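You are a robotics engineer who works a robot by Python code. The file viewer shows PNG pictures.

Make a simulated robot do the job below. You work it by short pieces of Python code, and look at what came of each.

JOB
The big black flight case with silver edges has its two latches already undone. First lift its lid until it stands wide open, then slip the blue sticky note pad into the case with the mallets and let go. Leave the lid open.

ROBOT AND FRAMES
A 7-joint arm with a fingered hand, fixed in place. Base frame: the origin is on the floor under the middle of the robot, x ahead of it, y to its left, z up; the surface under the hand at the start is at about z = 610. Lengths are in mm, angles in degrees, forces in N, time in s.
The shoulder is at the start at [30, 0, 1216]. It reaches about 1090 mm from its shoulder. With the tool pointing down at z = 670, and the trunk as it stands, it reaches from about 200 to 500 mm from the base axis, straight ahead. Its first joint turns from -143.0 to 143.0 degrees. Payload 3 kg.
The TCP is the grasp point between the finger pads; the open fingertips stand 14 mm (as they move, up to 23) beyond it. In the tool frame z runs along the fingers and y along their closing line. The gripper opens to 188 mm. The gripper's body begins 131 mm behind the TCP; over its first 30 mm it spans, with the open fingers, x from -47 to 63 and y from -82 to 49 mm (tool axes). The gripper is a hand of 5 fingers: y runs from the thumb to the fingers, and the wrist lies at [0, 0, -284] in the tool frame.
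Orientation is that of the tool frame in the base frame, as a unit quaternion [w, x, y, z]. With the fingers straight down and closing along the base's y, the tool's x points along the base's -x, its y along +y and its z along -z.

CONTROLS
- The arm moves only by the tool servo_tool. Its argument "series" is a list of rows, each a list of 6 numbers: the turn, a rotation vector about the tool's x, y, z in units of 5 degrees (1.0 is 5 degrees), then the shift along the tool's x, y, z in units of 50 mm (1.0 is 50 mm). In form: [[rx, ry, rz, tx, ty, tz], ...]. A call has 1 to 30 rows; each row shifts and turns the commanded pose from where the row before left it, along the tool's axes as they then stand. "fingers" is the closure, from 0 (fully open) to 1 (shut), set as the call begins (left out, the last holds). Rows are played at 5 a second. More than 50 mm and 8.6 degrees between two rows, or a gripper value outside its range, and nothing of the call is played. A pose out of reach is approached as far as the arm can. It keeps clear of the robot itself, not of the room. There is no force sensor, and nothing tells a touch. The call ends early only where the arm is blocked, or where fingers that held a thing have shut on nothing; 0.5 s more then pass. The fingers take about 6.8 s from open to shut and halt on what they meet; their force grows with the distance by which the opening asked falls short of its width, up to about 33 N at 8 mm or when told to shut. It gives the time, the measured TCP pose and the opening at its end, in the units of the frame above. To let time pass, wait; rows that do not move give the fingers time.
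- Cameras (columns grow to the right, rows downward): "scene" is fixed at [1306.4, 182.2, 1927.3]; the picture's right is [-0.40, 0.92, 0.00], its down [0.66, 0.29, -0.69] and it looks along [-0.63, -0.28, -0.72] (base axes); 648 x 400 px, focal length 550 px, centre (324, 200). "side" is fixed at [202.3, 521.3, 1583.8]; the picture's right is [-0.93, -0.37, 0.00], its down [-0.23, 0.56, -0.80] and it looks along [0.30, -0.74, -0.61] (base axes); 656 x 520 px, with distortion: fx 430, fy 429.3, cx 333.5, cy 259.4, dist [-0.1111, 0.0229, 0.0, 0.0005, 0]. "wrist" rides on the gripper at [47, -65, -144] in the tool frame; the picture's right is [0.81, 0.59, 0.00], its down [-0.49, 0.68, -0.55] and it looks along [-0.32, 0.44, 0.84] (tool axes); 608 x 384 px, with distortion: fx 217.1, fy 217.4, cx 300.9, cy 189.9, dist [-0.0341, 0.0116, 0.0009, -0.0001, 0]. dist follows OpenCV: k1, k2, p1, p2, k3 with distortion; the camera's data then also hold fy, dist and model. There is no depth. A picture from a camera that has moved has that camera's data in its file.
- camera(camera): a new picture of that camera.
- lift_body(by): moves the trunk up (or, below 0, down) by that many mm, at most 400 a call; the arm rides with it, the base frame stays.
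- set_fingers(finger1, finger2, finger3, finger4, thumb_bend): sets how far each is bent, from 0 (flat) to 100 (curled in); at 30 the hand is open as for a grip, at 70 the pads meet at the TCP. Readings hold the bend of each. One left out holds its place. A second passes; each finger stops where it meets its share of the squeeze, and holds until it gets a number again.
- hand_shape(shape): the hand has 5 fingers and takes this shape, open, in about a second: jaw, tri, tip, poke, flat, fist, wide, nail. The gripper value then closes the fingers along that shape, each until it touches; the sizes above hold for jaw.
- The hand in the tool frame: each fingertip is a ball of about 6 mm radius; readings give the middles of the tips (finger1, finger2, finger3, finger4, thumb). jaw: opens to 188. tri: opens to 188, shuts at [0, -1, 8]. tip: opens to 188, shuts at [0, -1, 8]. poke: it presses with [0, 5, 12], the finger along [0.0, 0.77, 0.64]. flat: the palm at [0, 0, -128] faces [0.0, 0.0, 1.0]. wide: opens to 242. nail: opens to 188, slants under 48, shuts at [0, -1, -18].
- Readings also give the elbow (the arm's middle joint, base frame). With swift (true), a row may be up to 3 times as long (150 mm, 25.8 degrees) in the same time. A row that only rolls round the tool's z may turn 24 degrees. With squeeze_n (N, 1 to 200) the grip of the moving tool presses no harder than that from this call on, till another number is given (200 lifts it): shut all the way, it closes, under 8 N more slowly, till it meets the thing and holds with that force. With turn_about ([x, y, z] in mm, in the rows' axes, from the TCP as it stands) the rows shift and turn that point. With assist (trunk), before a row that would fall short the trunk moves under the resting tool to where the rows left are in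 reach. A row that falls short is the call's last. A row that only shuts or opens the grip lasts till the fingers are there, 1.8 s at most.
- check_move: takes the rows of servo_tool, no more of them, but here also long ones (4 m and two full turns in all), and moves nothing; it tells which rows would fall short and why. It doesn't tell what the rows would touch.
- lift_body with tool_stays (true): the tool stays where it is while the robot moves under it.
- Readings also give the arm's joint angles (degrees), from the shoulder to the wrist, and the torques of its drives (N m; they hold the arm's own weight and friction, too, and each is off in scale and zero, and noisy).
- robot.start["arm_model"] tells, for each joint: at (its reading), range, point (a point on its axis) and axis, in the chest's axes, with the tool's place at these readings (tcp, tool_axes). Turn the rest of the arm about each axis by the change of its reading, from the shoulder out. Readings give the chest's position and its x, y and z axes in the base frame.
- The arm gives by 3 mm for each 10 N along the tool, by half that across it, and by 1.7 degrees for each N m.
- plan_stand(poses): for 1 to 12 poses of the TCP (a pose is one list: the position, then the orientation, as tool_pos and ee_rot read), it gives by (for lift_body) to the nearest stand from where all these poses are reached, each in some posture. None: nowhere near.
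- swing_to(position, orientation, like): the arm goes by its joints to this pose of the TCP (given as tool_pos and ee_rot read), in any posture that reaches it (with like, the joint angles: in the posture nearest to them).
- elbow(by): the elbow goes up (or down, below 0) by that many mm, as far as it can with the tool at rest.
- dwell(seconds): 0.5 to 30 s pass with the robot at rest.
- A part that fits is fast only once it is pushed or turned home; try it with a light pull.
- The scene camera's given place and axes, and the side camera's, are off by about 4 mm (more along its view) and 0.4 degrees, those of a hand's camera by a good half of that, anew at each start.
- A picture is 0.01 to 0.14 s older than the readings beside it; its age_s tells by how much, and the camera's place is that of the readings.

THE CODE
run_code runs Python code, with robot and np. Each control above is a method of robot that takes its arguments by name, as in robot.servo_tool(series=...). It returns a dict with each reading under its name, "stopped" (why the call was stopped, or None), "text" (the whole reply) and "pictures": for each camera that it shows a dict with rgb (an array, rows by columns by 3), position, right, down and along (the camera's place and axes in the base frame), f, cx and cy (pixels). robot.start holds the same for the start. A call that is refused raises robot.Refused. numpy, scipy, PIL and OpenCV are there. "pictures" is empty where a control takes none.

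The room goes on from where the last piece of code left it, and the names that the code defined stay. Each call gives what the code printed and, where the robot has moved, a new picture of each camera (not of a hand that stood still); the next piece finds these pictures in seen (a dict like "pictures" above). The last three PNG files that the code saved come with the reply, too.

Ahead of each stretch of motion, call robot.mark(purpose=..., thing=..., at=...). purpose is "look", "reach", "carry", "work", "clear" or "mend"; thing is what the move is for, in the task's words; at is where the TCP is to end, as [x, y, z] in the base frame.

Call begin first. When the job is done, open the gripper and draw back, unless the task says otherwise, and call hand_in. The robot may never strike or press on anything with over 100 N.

Request:
begin()

```text
The code runs in /workdir/runs/start0.
clock: 0.0
tool_pos: [359.5, -324.4, 1279.8]
ee_rot: [0.0, 0.0, 1.0, 0.0]
opening: 187.6
shape: jaw
bend: [30.0, 30.0, 30.0, 30.0, 30.0]
fingertips: [[94.9, -31.1, 8.2], [59.1, 80.6, 7.8], [-59.1, 80.8, 8.1], [-95.1, -31.2, 8.2], [0.7, -100.4, 8.1]]
joint angles: [37.1, 9.1, 5.7, 17.0, -10.1, 28.2, -131.4]
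joint torques: [0.71, -11.89, -2.05, -3.78, 0.08, 0.11, -0.08]
elbow: [212.7, -196.3, 1663.6]
trunk travel left (down, up): [-324.0, 166.0]
chest position: [-0.3, 0.4, 1301.3]
chest axes: [[1.0, 0.0002, 0.0], [-0.0002, 1.0, 0.0], [0.0, 0.0, 1.0]]
at 0 s; pictures: scene, wrist, side
```

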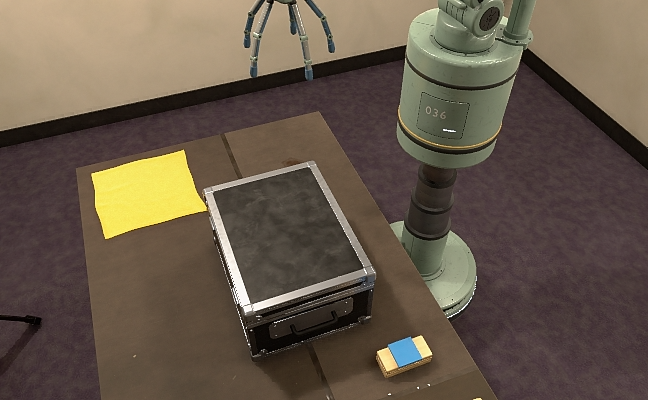

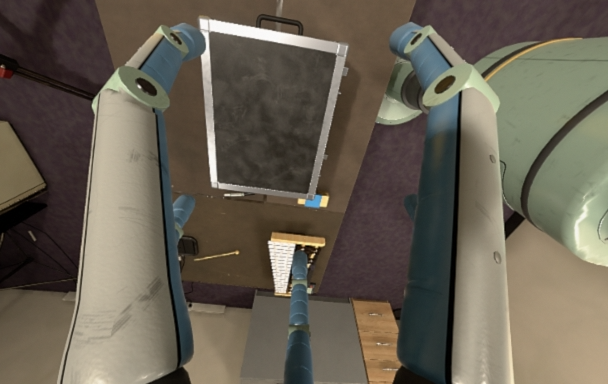

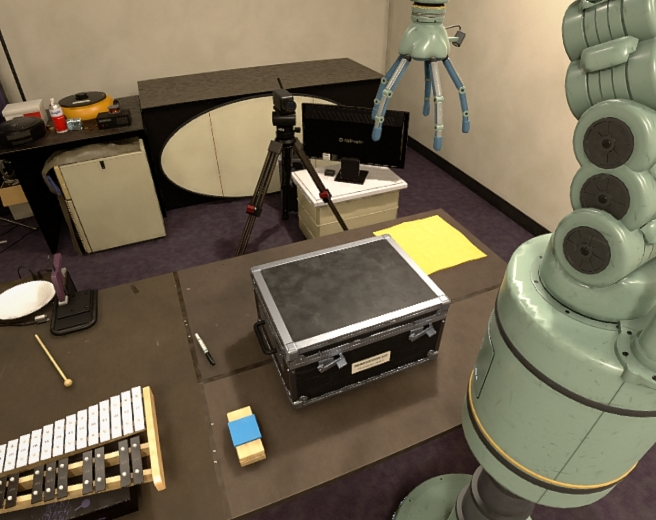

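```python
from PIL import Image
import cv2, json
S=robot.start
print({k:(v if k not in('pictures','text') else None) for k,v in S.items()})
for k,p in S['pictures'].items():
    print(k,{a:b for a,b in p.items() if a!='rgb'})
def crop(p,box,s,name):
    im=Image.fromarray(p['rgb'] if isinstance(p,dict) else p).crop(box)
    im=im.resize((im.width*s,im.height*s),Image.BICUBIC); im.save(name)
P0=S['pictures']
crop(P0['side'],(215,215,465,475),5,'a.png')
crop(P0['scene'],(190,145,450,395),5,'b.png')
crop(P0['wrist'],(180,0,380,220),5,'c.png')
```

```text
{'stopped': None, 'text': None, 'clock': 0.0, 'tool_pos': [359.5, -324.4, 1279.8], 'ee_rot': [0.0, 0.0, 1.0, 0.0], 'opening': 187.6, 'shape': 'jaw', 'bend': [30.0, 30.0, 30.0, 30.0, 30.0], 'fingertips': [[94.9, -31.1, 8.2], [59.1, 80.6, 7.8], [-59.1, 80.8, 8.1], [-95.1, -31.2, 8.2], [0.7, -100.4, 8.1]], 'joint angles': [37.1, 9.1, 5.7, 17.0, -10.1, 28.2, -131.4], 'joint torques': [0.71, -11.89, -2.05, -3.78, 0.08, 0.11, -0.08], 'elbow': [212.7, -196.3, 1663.6], 'trunk travel left (down, up)': [-324.0, 166.0], 'chest position': [-0.3, 0.4, 1301.3], 'chest axes': [[1.0, 0.0002, 0.0], [-0.0002, 1.0, 0.0], [0.0, 0.0, 1.0]], 'pictures': None, 'arm_model': {'at': [37.09, 9.07, 5.66, 16.95, -10.1, 28.2, -131.37], 'range': [[-141.0, 141.0], [-24.0, 37.0], [-36.0, 36.0], [-17.0, 37.0], [-164.0, 164.0], [-39.0, 39.0], [-172.0, 172.0]], 'point': [[30.0, 0.0, -85.0], [52.7, -17.1, 117.4], [93.2, -55.3, 225.0], [212.7, -196.6, 360.6], [257.9, -236.4, 354.9], [359.4, -325.8, 262.6], [359.5, -325.8, 202.6]], 'axis': [[0.0, 0.0, -1.0], [1.8092, 2.3931, 0.0], [1.4187, -1.0726, -0.9148], [2.6518, 2.9121, 0.6982], [0.7472, -0.6579, -0.0941], [1.9824, 2.2517, 0.0], [0.0001, -0.0001, -1.0]], 'slides': [False, False, False, False, False, False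, False], 'tcp': [359.5, -325.8, -21.3], 'tool_axes': [[-1.0, -0.0001, -0.0001], [-0.0001, 1.0, -0.0001], [0.0001, -0.0001, -1.0]]}}
scene {'position': array([1306.4,  182.2, 1927.3]), 'right': array([-0.3999,  0.9166,  0.    ]), 'down': array([ 0.6627,  0.2891, -0.6908]), 'along': array([-0.6332, -0.2762, -0.723 ]), 'f': 549.5, 'cx': 324.0, 'cy': 200.0, 'age_s': 0.023}
wrist {'position': array([ 313.9, -390. , 1426.2]), 'right': array([-8.091e-01,  5.877e-01,  1.000e-04]), 'down': array([0.4925, 0.6779, 0.5457]), 'along': array([ 0.3207,  0.4416, -0.838 ]), 'f': 217.1, 'cx': 300.9, 'cy': 189.9, 'fy': 217.4, 'dist': array([-0.0341,  0.0116,  0.0009, -0.0001,  0.    ]), 'model': 'radial', 'age_s': 0.022}
side {'position': array([ 202.3,  521.3, 1583.8]), 'right': array([-0.9277, -0.3734,  0.    ]), 'down': array([-0.2262,  0.562 , -0.7956]), 'along': array([ 0.2971, -0.738 , -0.6058]), 'f': 430.0, 'cx': 333.5, 'cy': 259.4, 'fy': 429.3, 'dist': array([-0.1111,  0.0229,  0.    ,  0.0005,  0.    ]), 'model': 'radial', 'age_s': 0.041}
at 0 s; pictures: a.png, b.png, c.png
```

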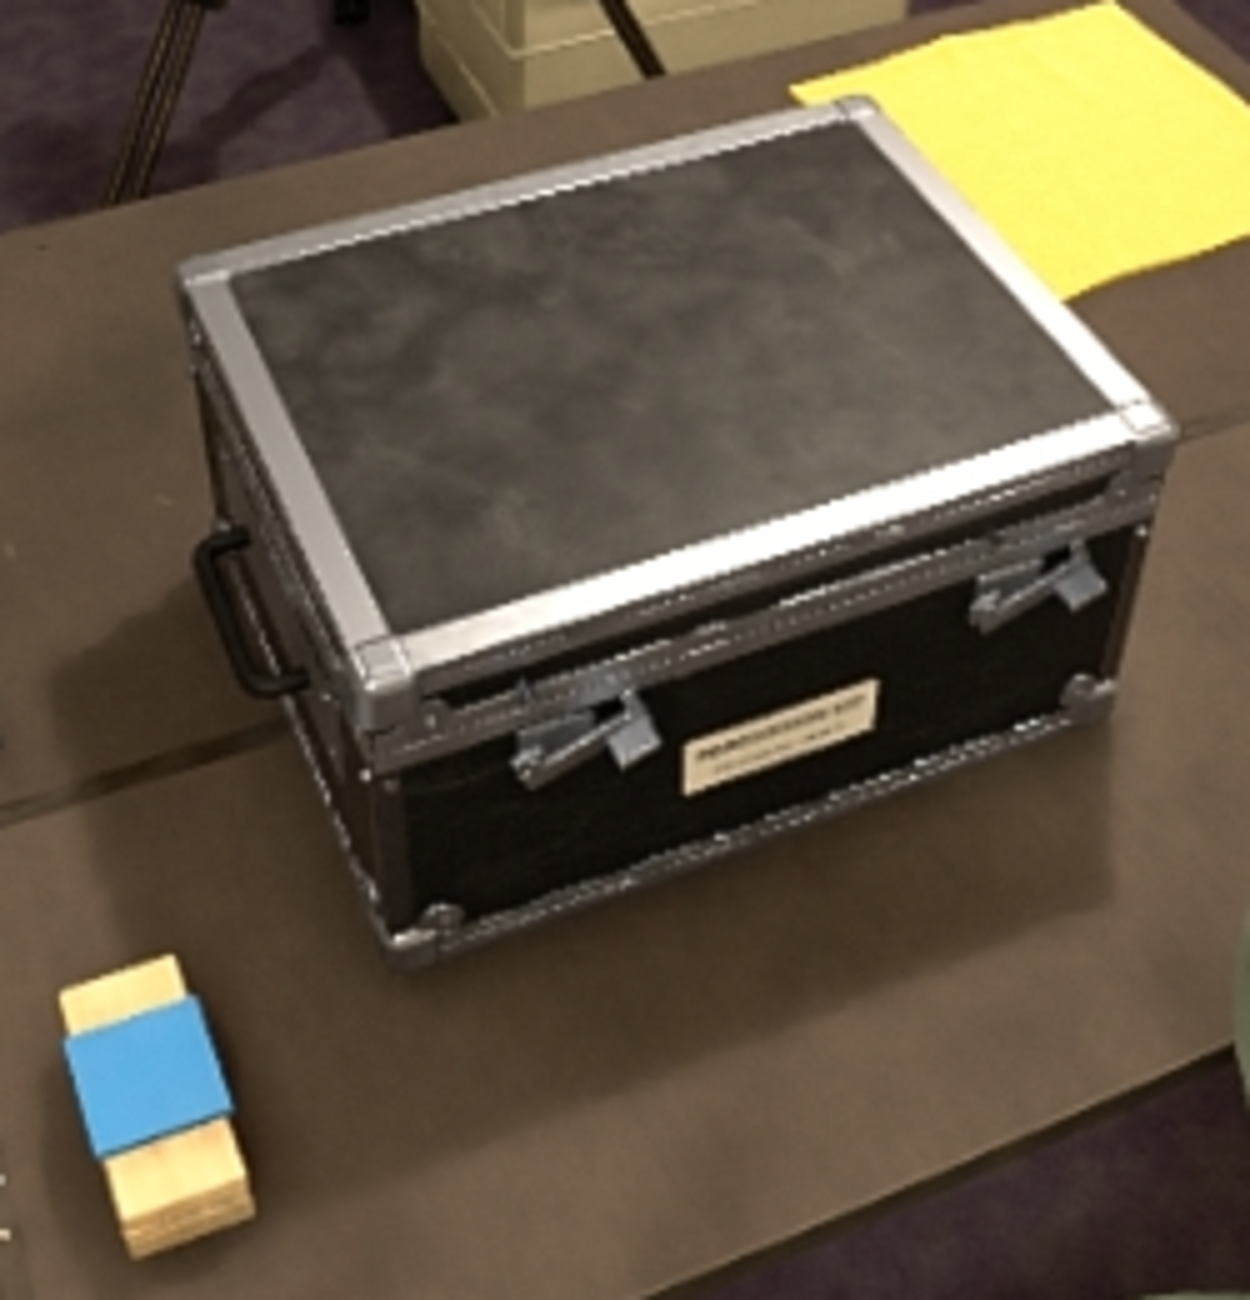

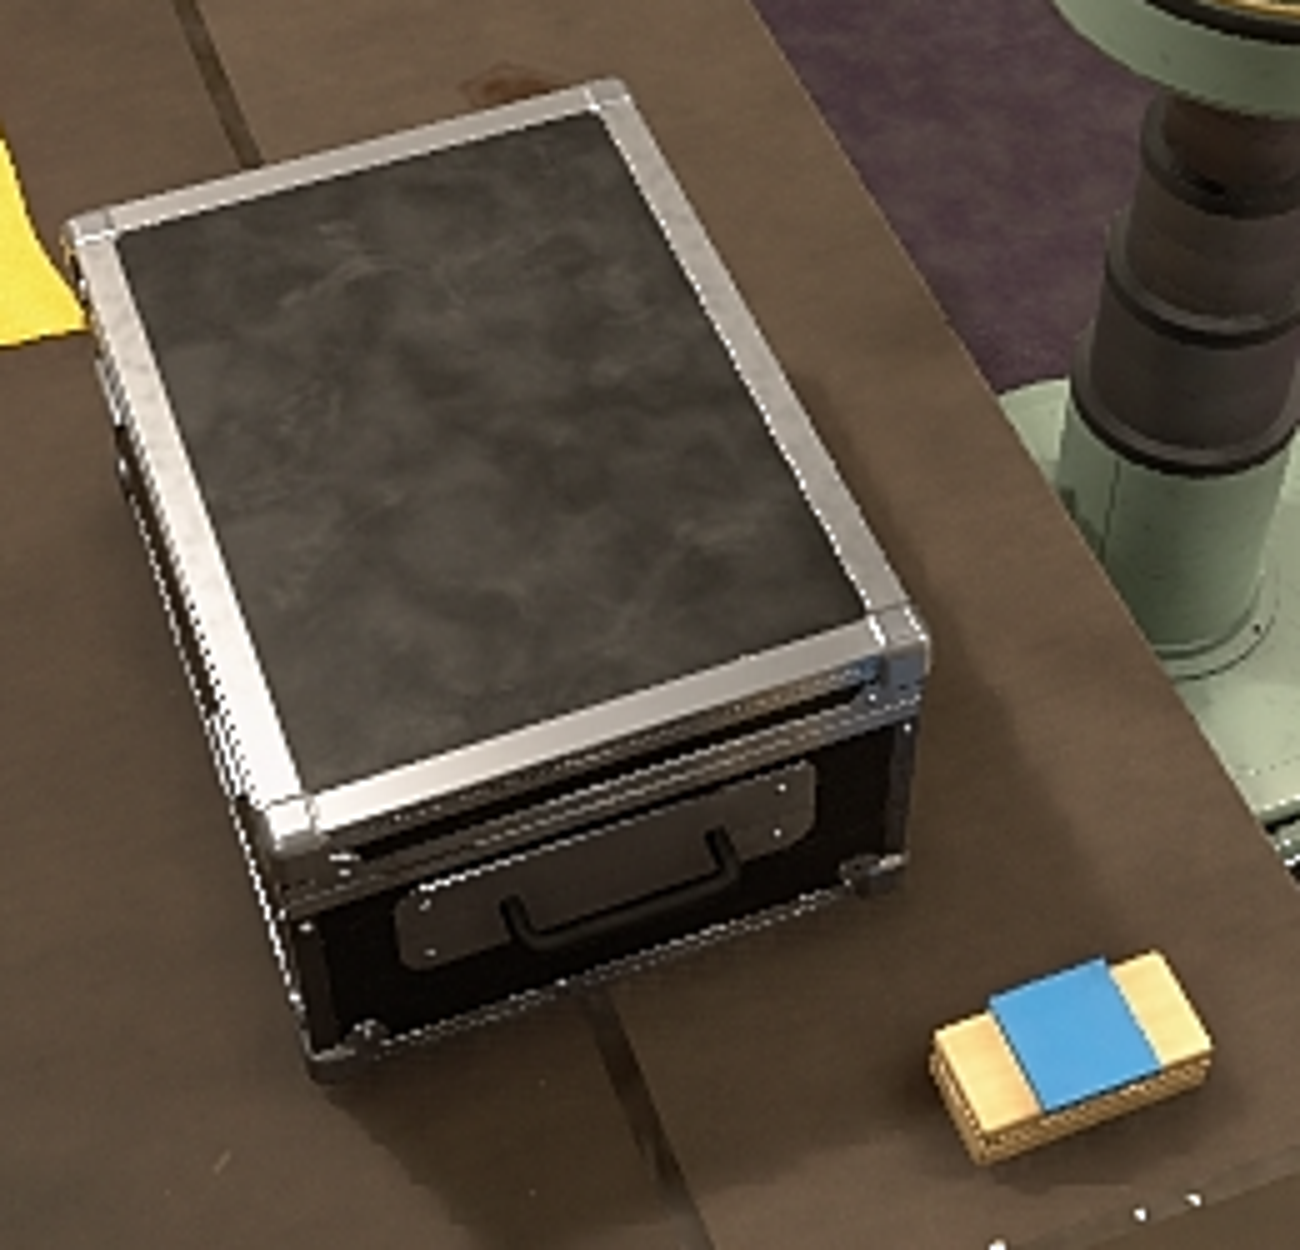

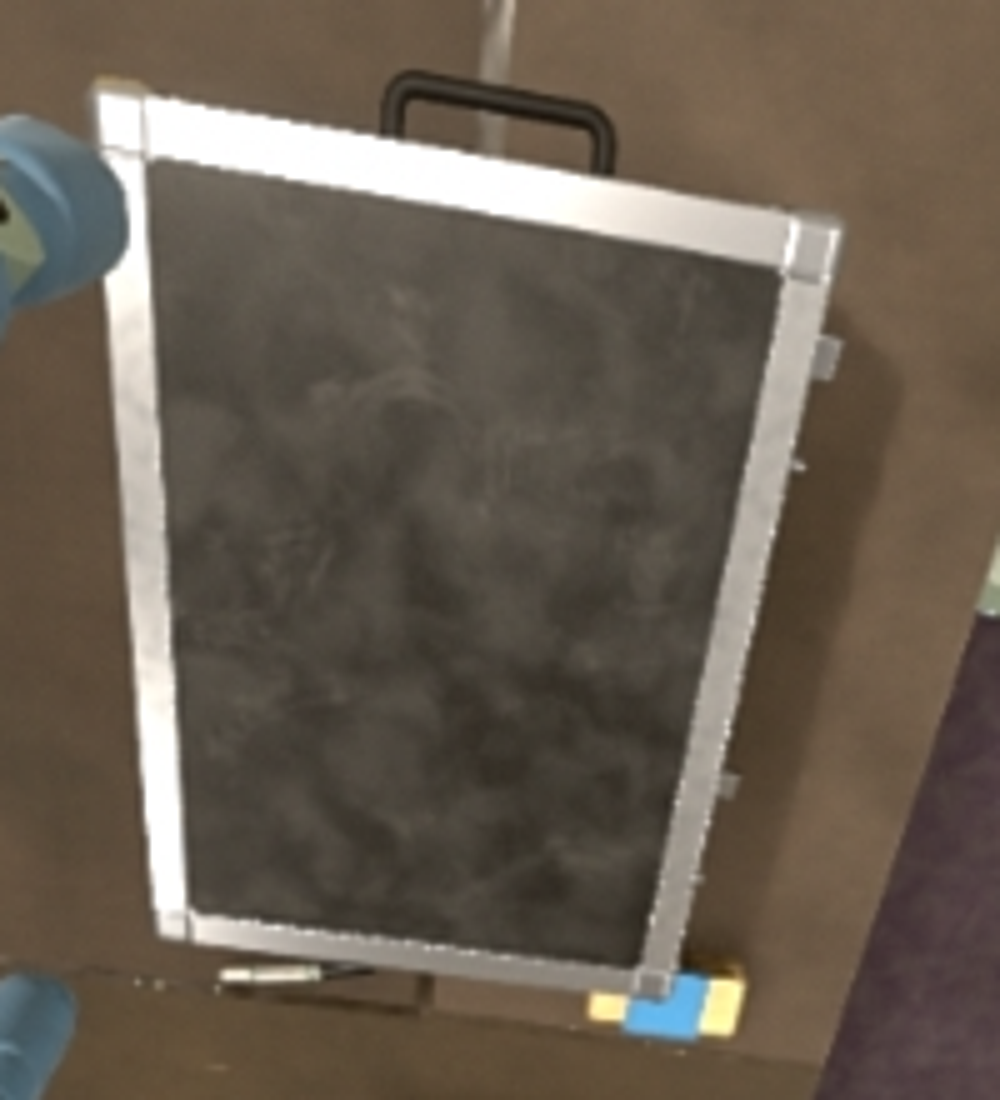

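```python
from scipy.spatial.transform import Rotation as Rot
from scipy.optimize import least_squares
np.set_printoptions(precision=1,suppress=True,linewidth=160)
def KD(p):
    K=np.array([[p['f'],0,p['cx']],[0,p.get('fy',p['f']),p['cy']],[0,0,1.]])
    return K,np.array(p.get('dist',np.zeros(5)),float)
def ray(p,uv):
    K,D=KD(p)
    x=cv2.undistortPoints(np.array([[uv]],float),K,D)[0,0]
    d=x[0]*np.array(p['right'])+x[1]*np.array(p['down'])+np.array(p['along'])
    return np.array(p['position'],float),d/np.linalg.norm(d)
def proj(p,X):
    K,D=KD(p); X=np.atleast_2d(np.array(X,float))
    R=np.array([p['right'],p['down'],p['along']])
    c=(X-np.array(p['position']))@R.T
    return cv2.projectPoints(c,np.zeros(3),np.zeros(3),K,D)[0][:,0]
def tri(obs):
    A=np.zeros((3,3));b=np.zeros(3)
    for p,uv in obs:
        o,d=ray(p,uv);M=np.eye(3)-np.outer(d,d);A+=M;b+=M@o
    X=np.linalg.solve(A,b)
    return X,[np.round(proj(p,X)[0]-uv,1) for p,uv in obs]
def onz(p,uv,z):
    o,d=ray(p,uv);return o+d*(z-o[2])/d[2]
def uv(o,s,q): return np.array(o)+(np.array(q)+.5)/s-.5
sd=lambda q:(P0['side'],uv((215,215),5,q)); sc=lambda q:(P0['scene'],uv((190,145),5,q)); wr=lambda q:(P0['wrist'],uv((180,0),5,q))
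for n,a,b,c in [('far+y',(232,275),(305,793),(190,912)),('far-y',(858,122),(118,238),(148,155)),('near-y',(1113,405),(598,110),(783,270)),('near+y',(392,636),(866,613),(643,968))]:
    print(n,tri([sd(a),sc(b),wr(c)]), tri([sd(a),sc(b)])[0])
for n,a,b,c in [('far+y',(176,268),(268,848),(158,938)),('far-y',(868,96),(62,222),(94,88)),('near-y',(1180,428),(622,80),(843,220)),('near+y',(362,692),(930,635),(672,997))]:
    print('outer',n,tri([sd(a),sc(b),wr(c)]))
print('bottom near+y',tri([sd((392,970)),sc((905,885))]))
for n,a,b in [('far+y',(65,1041),(1043,1110)),('far-y',(195,994),(990,998)),('near-y',(234,1108),(1104,957)),('near+y',(100,1157),(1161,1069))]:
    print('pad',n,tri([sd(a),sc(b)]))
for n,a,b in [('far+y',(59,993),(984,1132)),('far-y',(173,954),(934,1032)),('near-y',(248,1178),(1158,951)),('near+y',(125,1224),(1212,1046)),('near+y bottom',(133,1259),(1208,1080))]:
    print('block',n,tri([sd(a),sc(b)]))
crop(P0['side'],(280,325,380,415),12,'a.png')
crop(P0['side'],(360,285,460,375),12,'b.png')
crop(P0['scene'],(195,180,285,365),7,'c.png')
```

```text
far+y (array([ 730. , -258.2,  845.9]), [array([0.4, 0.6]), array([-1.6, -0.2]), array([0.7, 0.8])]) [ 729.8 -254.5  849.3]
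far-y (array([ 453.1, -532.2,  844.5]), [array([0.4, 0.4]), array([-2.6, -0.9]), array([2.7, 2.6])]) [ 453.9 -524.1  848.5]
near-y (array([ 255. , -331.3,  846.1]), [array([1.7, 1.2]), array([-2.6, -0.6]), array([0.4, 3.4])]) [ 260.1 -321.5  854.4]
near+y (array([529.3, -55.9, 844.3]), [array([1.8, 1.2]), array([-0.9,  0.1]), array([-0.5,  1.3])]) [532.1 -52.8 850.1]
outer far+y (array([ 763.1, -257.1,  844.1]), [array([ 1.1, -0.1]), array([-0.8,  0.8]), array([0.5, 0.8])])
outer far-y (array([ 455.1, -564.2,  844.1]), [array([0.6, 0.1]), array([-1.6, -0.4]), array([1.7, 2.2])])
outer near-y (array([ 221. , -331.8,  841.2]), [array([1.2, 1.2]), array([-2.6, -0.6]), array([0.8, 3.1])])
outer near+y (array([528. , -23.4, 841.5]), [array([2. , 1.2]), array([-1. ,  0.3]), array([-0.4,  1.4])])
bottom near+y (array([532.9, -19.6, 628.1]), [array([-0.7,  0.8]), array([-0.6, -0.7])])
pad far+y (array([647.4,  94.4, 663.6]), [array([-0.,  0.]), array([ 0., -0.])])
pad far-y (array([601.4,  50. , 667.2]), [array([-0.3,  0.3]), array([-0.2, -0.3])])
pad near-y (array([554.9,  95.8, 665.6]), [array([-0.4,  0.4]), array([-0.3, -0.3])])
pad near+y (array([601.2, 140.2, 661.6]), [array([-0.4,  0.4]), array([-0.3, -0.4])])
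block far+y (array([667.1,  70.7, 658.4]), [array([-0.2,  0.1]), array([-0.1, -0.1])])
block far-y (array([626.4,  29.7, 659.1]), [array([-0.2,  0.2]), array([-0.1, -0.2])])
block near-y (array([535.2, 120. , 656.6]), [array([-0.3,  0.3]), array([-0.2, -0.3])])
block near+y (array([575.8, 160.8, 655.7]), [array([-0.2,  0.2]), array([-0.1, -0.1])])
block near+y bottom (array([576.5, 162.8, 624. ]), [array([-0.5,  0.5]), array([-0.4, -0.4])])
at 0 s; pictures: a.png, b.png, c.png
```

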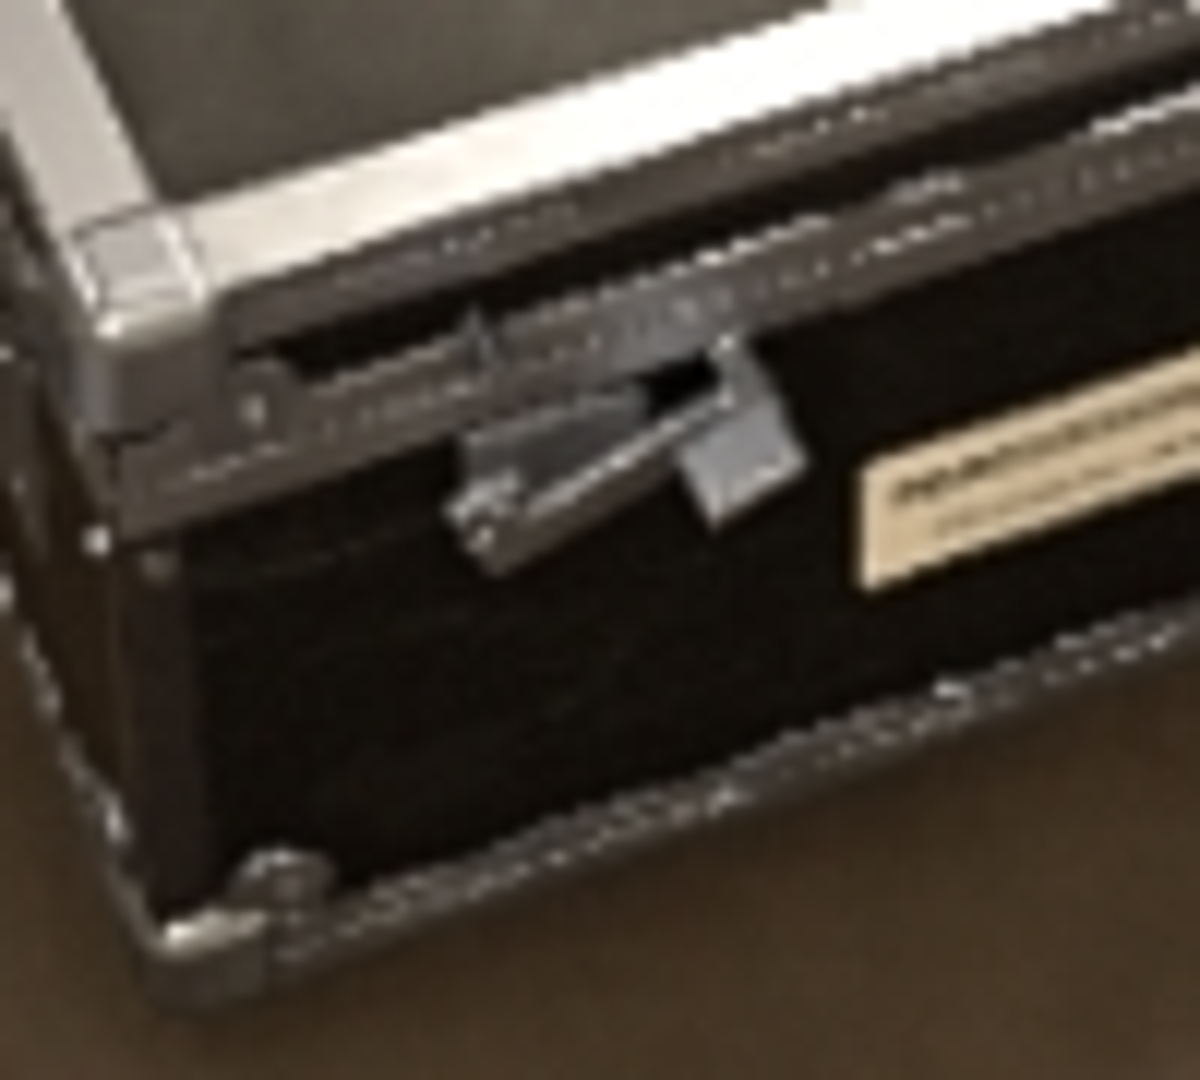

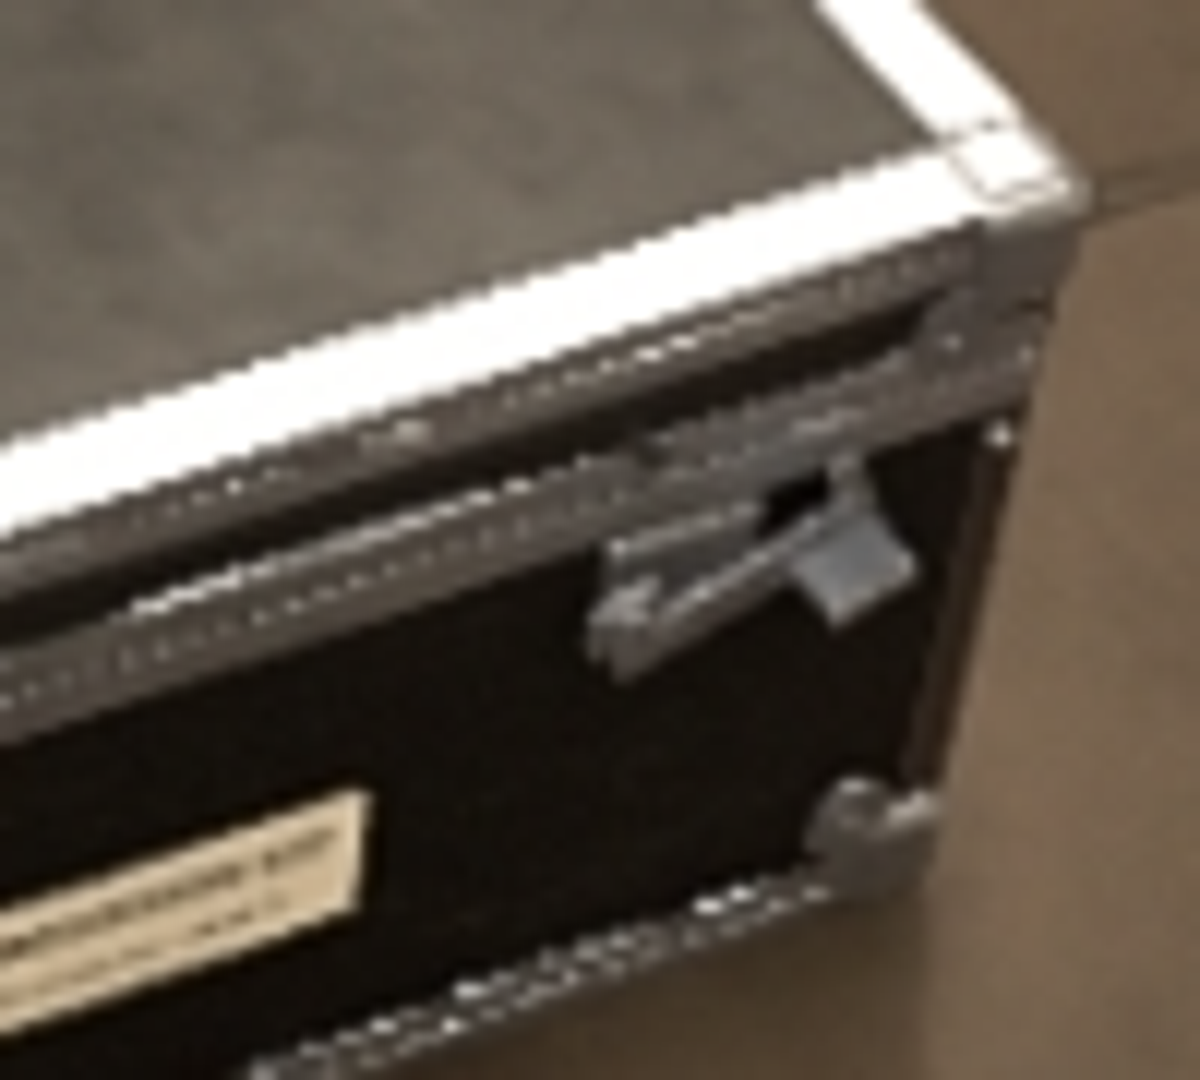

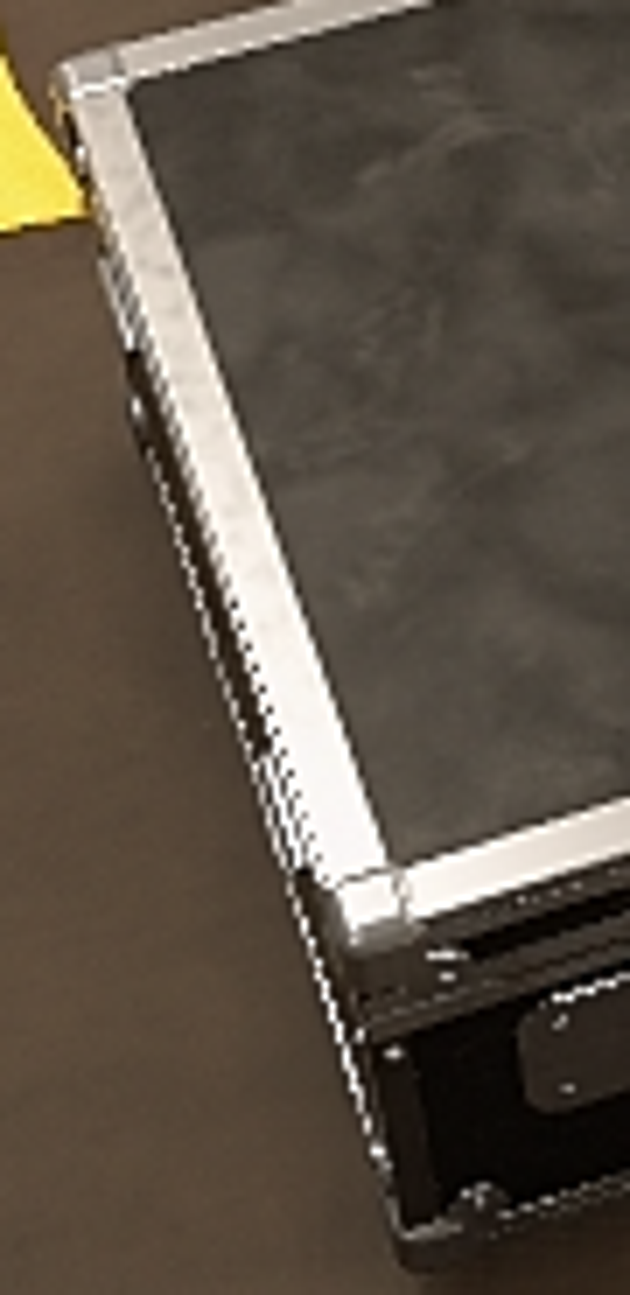

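```python
def avg(cam,n=6):
    ps=[robot.camera(camera=cam)['pictures'][cam] for _ in range(n)]
    p=dict(ps[-1]); p['rgb']=np.mean([q['rgb'].astype(float) for q in ps],0).round().astype(np.uint8); return p
A0={c:avg(c,4) for c in ('side','scene','wrist')}
def Rq(q): return Rot.from_quat([q[1],q[2],q[3],q[0]]).as_matrix()
def qR(R):
    q=Rot.from_matrix(R).as_quat(); return [float(q[3]),float(q[0]),float(q[1]),float(q[2])]
def tipsW(r): return np.array(r['tool_pos'])+np.array(r['fingertips'])@Rq(r['ee_rot']).T
from PIL import ImageDraw
def cropm(p,box,s,name,pts=None,gam=1.0,lines=None):
    a=(255*(p['rgb']/255.)**gam).astype(np.uint8)
    im=Image.fromarray(a).crop(box); im=im.resize((im.width*s,im.height*s),Image.BICUBIC)
    d=ImageDraw.Draw(im)
    f=lambda X:(proj(p,X)-box[:2]+.5)*s-.5
    if pts is not None:
        for x,y in f(pts): d.ellipse([x-3,y-3,x+3,y+3],outline=(255,0,0))
    for L in (lines or []):
        L=np.array(L); Q=np.concatenate([np.linspace(L[i],L[i+1],20) for i in range(len(L)-1)])
        d.line([tuple(q) for q in f(Q)],fill=(0,255,0))
    im.save(name)
cropm(A0['side'],(355,0,485,160),7,'a.png',tipsW(S))
cropm(A0['scene'],(230,0,350,90),9,'b.png',tipsW(S))
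cropm(A0['side'],(280,290,455,410),8,'c.png',gam=0.6)
```

```text
at 0 s; pictures: a.png, b.png, c.png
```

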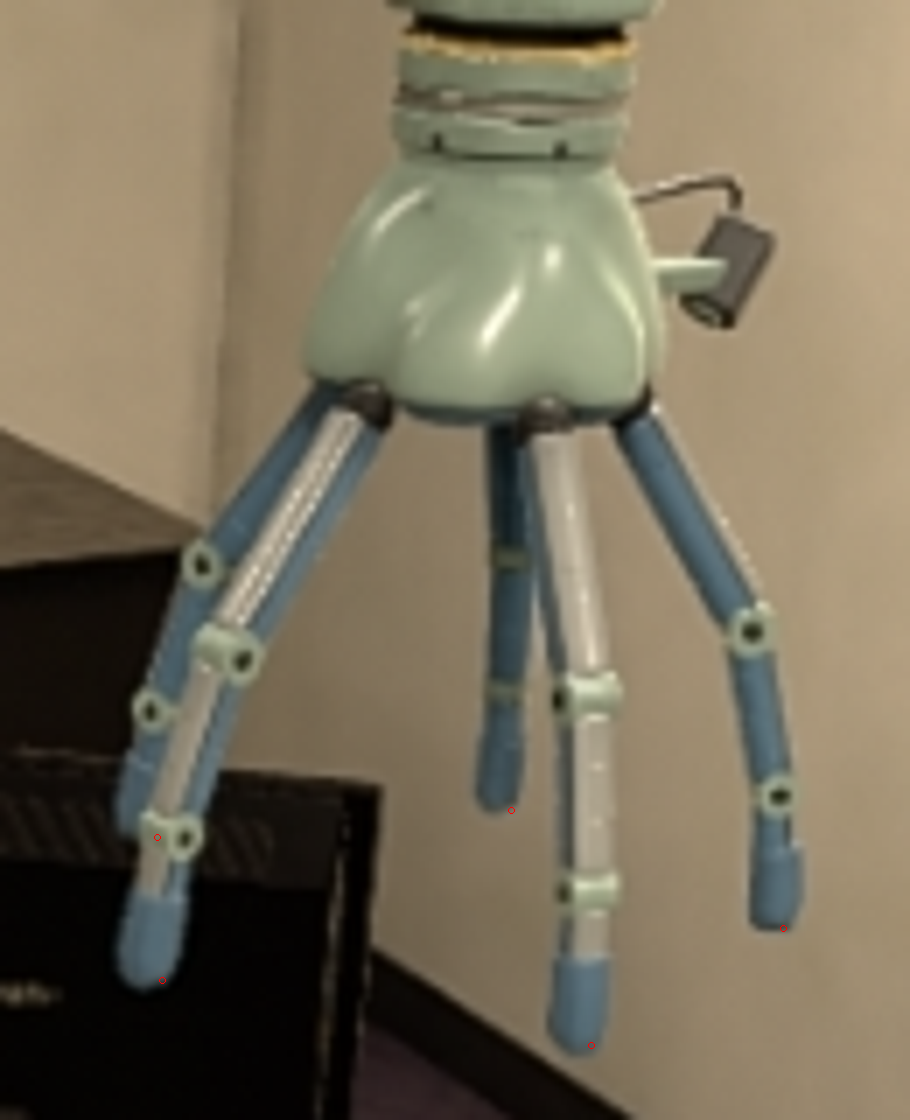

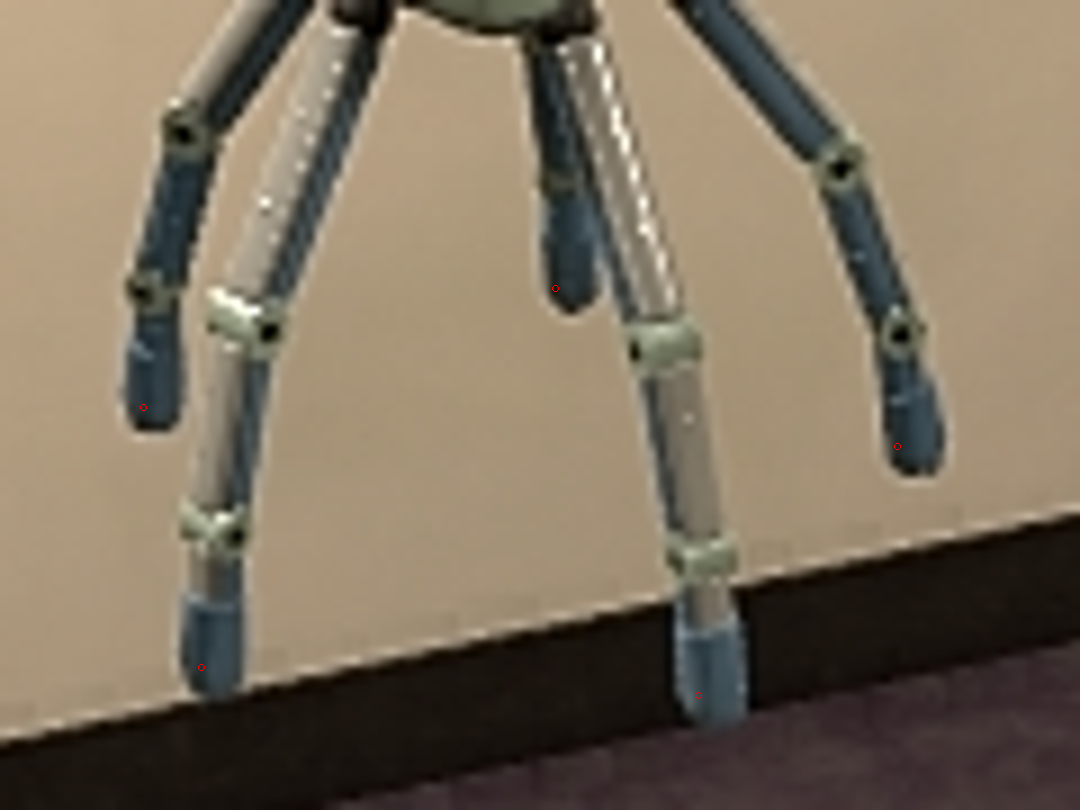

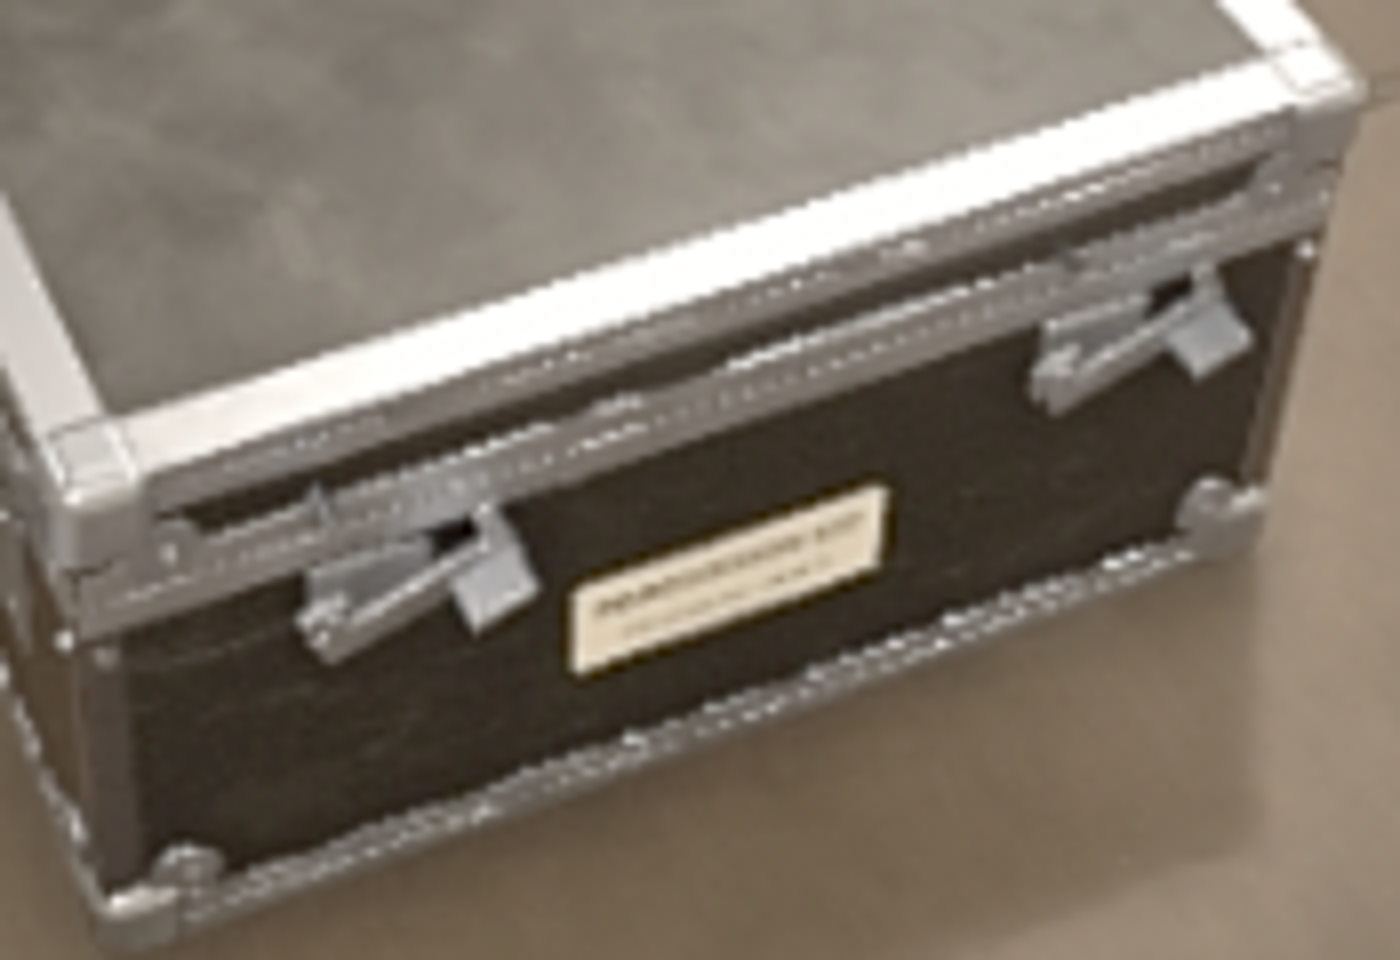

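```python
def corr(p,x):
    q=dict(p); R=Rot.from_rotvec(np.radians(x[3:6])).as_matrix()
    B=np.array([p['right'],p['down'],p['along']]).T
    q['position']=np.array(p['position'])+B@x[:3]
    B2=B@R
    q['right'],q['down'],q['along']=B2.T
    return q
tw=tipsW(S)
known=[('side',P0['side'],tw[i],uv((355,0),7,q)) for i,q in [(0,(776,908)),(1,(580,1030)),(2,(147,965)),(4,(498,792))]]
known+=[('scene',P0['scene'],tw[i],uv((230,0),9,q)) for i,q in enumerate([(917,450),(715,702),(214,672),(154,408),(571,290)])]
cor=[((1,1),(232,275),(305,793),(190,912)),((1,-1),(858,122),(118,238),(148,155)),((-1,-1),(1113,405),(598,110),(783,270)),((-1,1),(392,636),(866,613),(643,968))]
corobs=[]
for s_,a,b,c in cor: corobs+=[(s_,'side',*sd(a)),(s_,'scene',*sc(b)),(s_,'wrist',*wr(c))]
free=[[('side',*sd(a)),('scene',*sc(b))]+([('wrist',*wr(c))] if c else []) for a,b,c in [((65,1041),(1043,1110),(623,1032)),((195,994),(990,998),None),((234,1108),(1104,957),(710,976)),((100,1157),(1161,1069),(697,1040)),((125,1224),(1212,1046),(736,1037))]]
CI={'side':0,'scene':6,'wrist':12}
def BA():
    X0=np.concatenate([tri([(p,q) for _,p,q in f])[0] for f in free])
    def res(x):
        r=[]
        for c,k in (('side',1),('scene',1),('wrist',.55)):
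            r+=list(x[CI[c]:CI[c]+6]/(k*np.array([3,3,5,.3,.3,.3])))
        cc=lambda c,p:corr(p,x[CI[c]:CI[c]+6])
        for c,p,X,q in known: r+=list((proj(cc(c,p),X)[0]-q)/(0.6 if c!='wrist' else 2.))
        cx,cy,cz,a,hd,hu=x[18:24]; a=np.radians(a)
        D=np.array([np.cos(a),np.sin(a),0]);U=np.array([-np.sin(a),np.cos(a),0])
        for s_,c,p,q in corobs: r+=list((proj(cc(c,p),np.array([cx,cy,cz])+s_[0]*hd*D+s_[1]*hu*U)[0]-q)/0.45)
        for i,f in enumerate(free):
            for c,p,q in f: r+=list((proj(cc(c,p),x[24+3*i:27+3*i])[0]-q)/0.45)
        return np.array(r)
    o=least_squares(res,np.concatenate([np.zeros(18),[492,-294,845,-45,141,195],X0]))
    sg=np.sqrt(np.diag(np.linalg.inv(o.jac.T@o.jac)))
    with np.printoptions(precision=2):
        print(o.x[:18].reshape(3,6));print(o.x[18:24],sg[18:24]);print(o.x[24:].reshape(-1,3));print('rms',np.sqrt(np.mean(o.fun**2)),np.abs(o.fun).max())
    return o.x
xb=BA()
def C(c,p): return corr(p,xb[CI[c]:CI[c]+6])
def setframe():
    global D,U,Z,O,ZT
    a=np.radians(xb[21]);D=np.array([np.cos(a),np.sin(a),0]);U=np.array([-np.sin(a),np.cos(a),0]);Z=np.array([0,0,1.]);O=np.array([xb[18],xb[19],0]);ZT=xb[20]
setframe()
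W=lambda d,u,z:O+d*D+u*U+z*Z
def L(X): X=np.array(X)-O; return np.stack([X@D,X@U,X@Z],-1)
def rect(p,o,ex,ey,xr,yr,s,name,gam=.7,step=20):
    xs=np.arange(xr[0],xr[1],np.sign(xr[1]-xr[0])/s);ys=np.arange(yr[0],yr[1],np.sign(yr[1]-yr[0])/s)
    G=o+xs[None,:,None]*ex+ys[:,None,None]*ey
    q=proj(p,G.reshape(-1,3)).reshape(len(ys),len(xs),2).astype(np.float32)
    a=cv2.remap((255*(p['rgb']/255.)**gam).astype(np.uint8),q[...,0],q[...,1],cv2.INTER_CUBIC)
    im=Image.fromarray(a);d=ImageDraw.Draw(im)
    for v in range(int(np.ceil(min(xr)/step))*step,int(max(xr)),step):
        x=abs(v-xr[0])*s;d.line([x,0,x,8],fill=(0,255,0));d.text((x+2,8),str(v),fill=(0,255,0))
        for w in range(int(np.ceil(min(yr)/step))*step,int(max(yr)),step):
            y=abs(w-yr[0])*s;d.ellipse([x-1,y-1,x+1,y+1],fill=(255,0,0))
    for v in range(int(np.ceil(min(yr)/step))*step,int(max(yr)),step):
        y=abs(v-yr[0])*s;d.line([0,y,8,y],fill=(0,255,0));d.text((10,y-4),str(v),fill=(0,255,0))
    im.save(name)
rect(C('side',A0['side']),W(-164,0,0),U,Z,(240,-240),(870,590),3,'a.png')
rect(C('scene',A0['scene']),W(0,218,0),D,Z,(200,-200),(870,590),3,'b.png')
rect(C('wrist',A0['wrist']),W(0,0,ZT),U,D,(280,-280),(200,-220),2.5,'c.png',gam=1)
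```

```text
[[ 13.04   6.84 -65.11  -1.34  -1.01  -1.56]
 [ 51.57  34.91 -73.33   1.13  -0.95  -5.02]
 [  7.45   6.71  -4.36  -1.24   2.35  -1.03]]
[ 486.84 -261.42  826.12  -42.24  148.11  204.88] [1.3  1.49 2.   0.13 0.59 0.73]
[[623.24 159.8  653.62]
 [576.98 111.84 657.11]
 [526.92 154.91 655.38]
 [572.51 205.35 656.09]
 [544.6  225.93 652.08]]
rms 16.306582828223924 87.0309917032771
at 0 s; pictures: a.png, b.png, c.png
```

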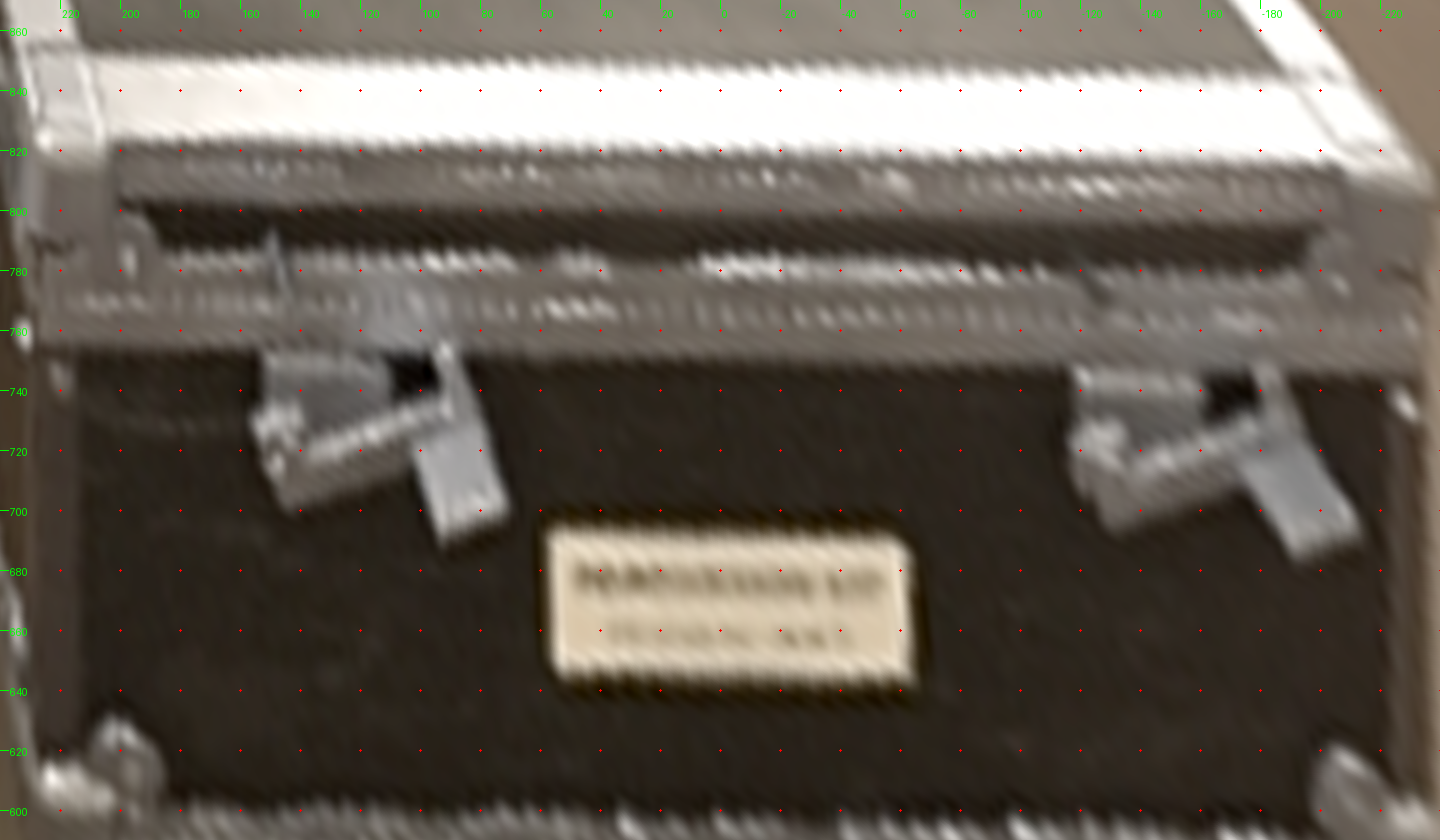

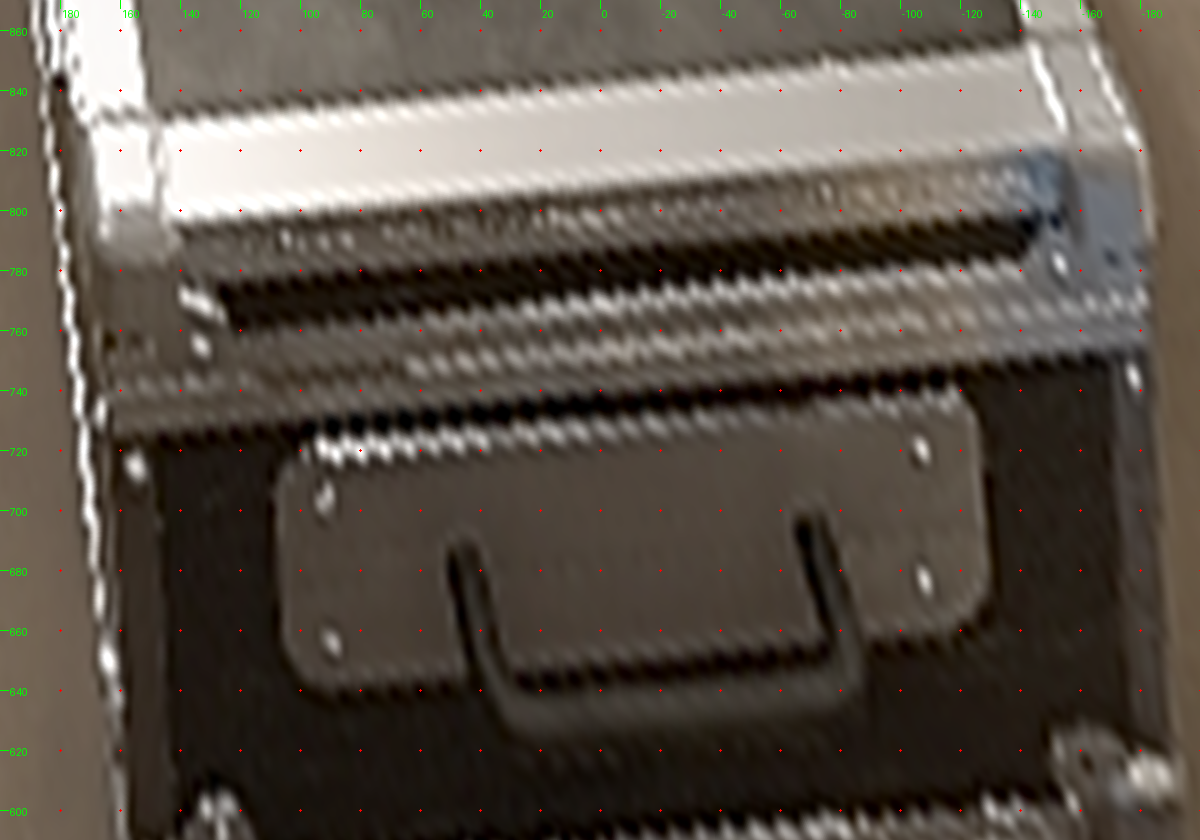

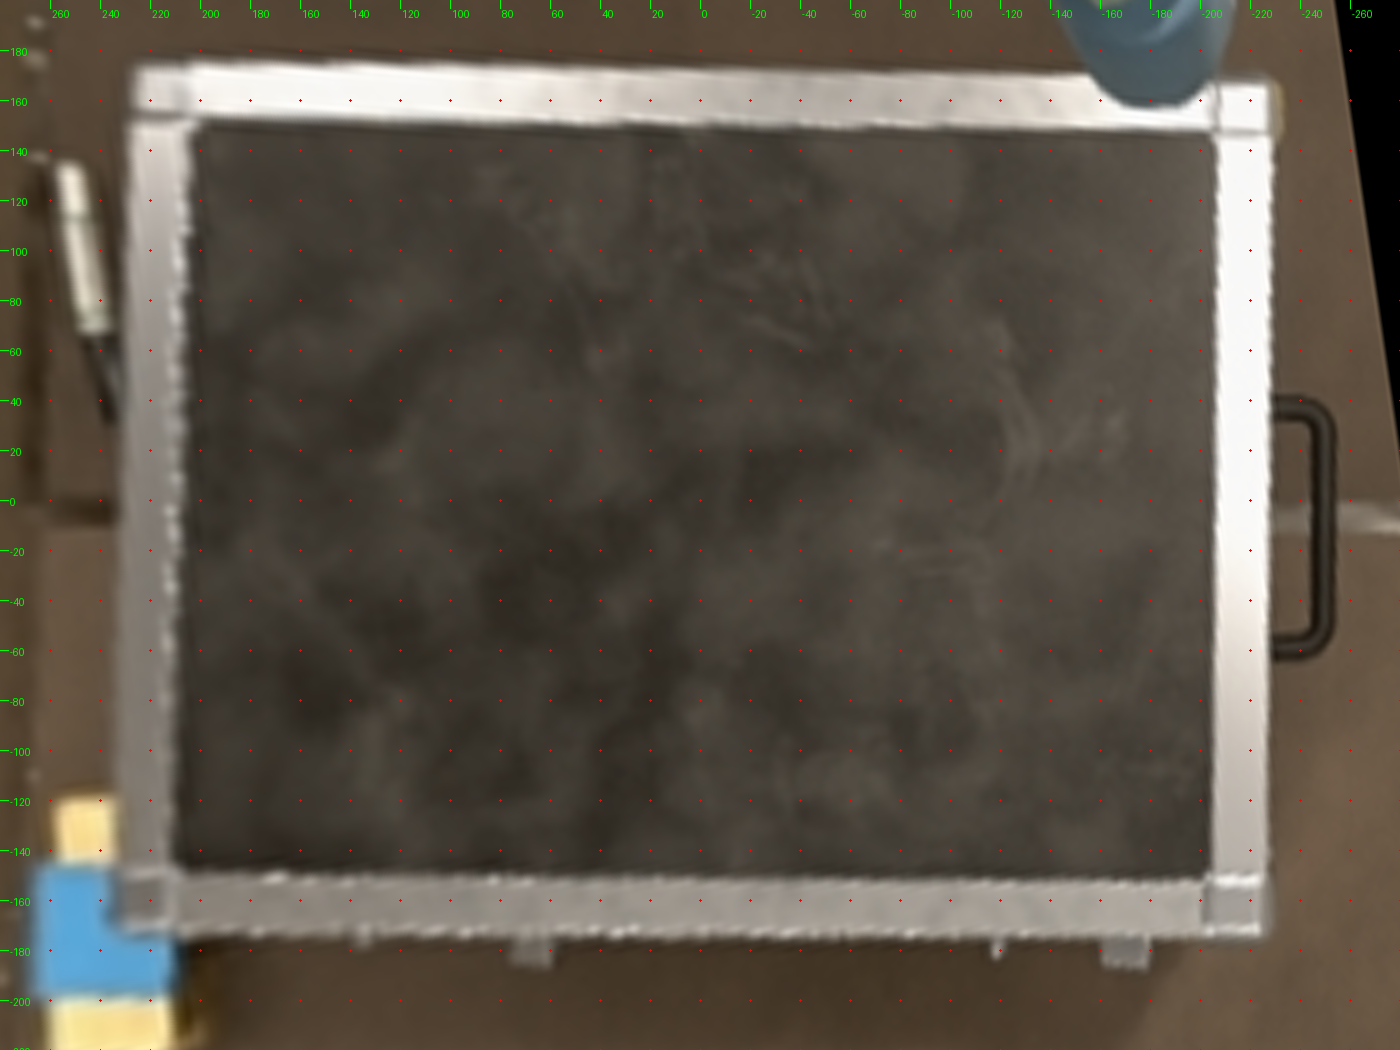

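```python
known=[(c,p,tw[np.argmin(np.linalg.norm(proj(p,tw)-q,axis=1))],q) for c,p,X,q in known]
xb=BA();setframe()
rect(C('side',A0['side']),W(-164,0,0),U,Z,(240,-240),(870,590),3,'a.png')
rect(C('scene',A0['scene']),W(0,218,0),D,Z,(200,-200),(870,590),3,'b.png')
rect(C('wrist',A0['wrist']),W(0,0,ZT),U,D,(280,-280),(200,-220),2.5,'c.png',gam=1)
```

```text
[[ 3.36  1.41  4.07 -0.11  0.03  0.13]
 [ 1.74 -0.91 -0.59 -0.01 -0.25 -0.06]
 [ 0.92  0.69  8.05 -0.05 -0.06  0.31]]
[ 491.08 -295.    843.2   -45.24  141.35  193.8 ] [1.25 1.44 1.96 0.13 0.57 0.71]
[[645.63  91.19 658.67]
 [599.33  46.23 661.21]
 [552.78  91.37 658.42]
 [599.23 137.23 657.23]
 [573.47 158.14 651.44]]
rms 0.8109848998640709 2.9281497755235177
at 0 s; pictures: a.png, b.png, c.png
```

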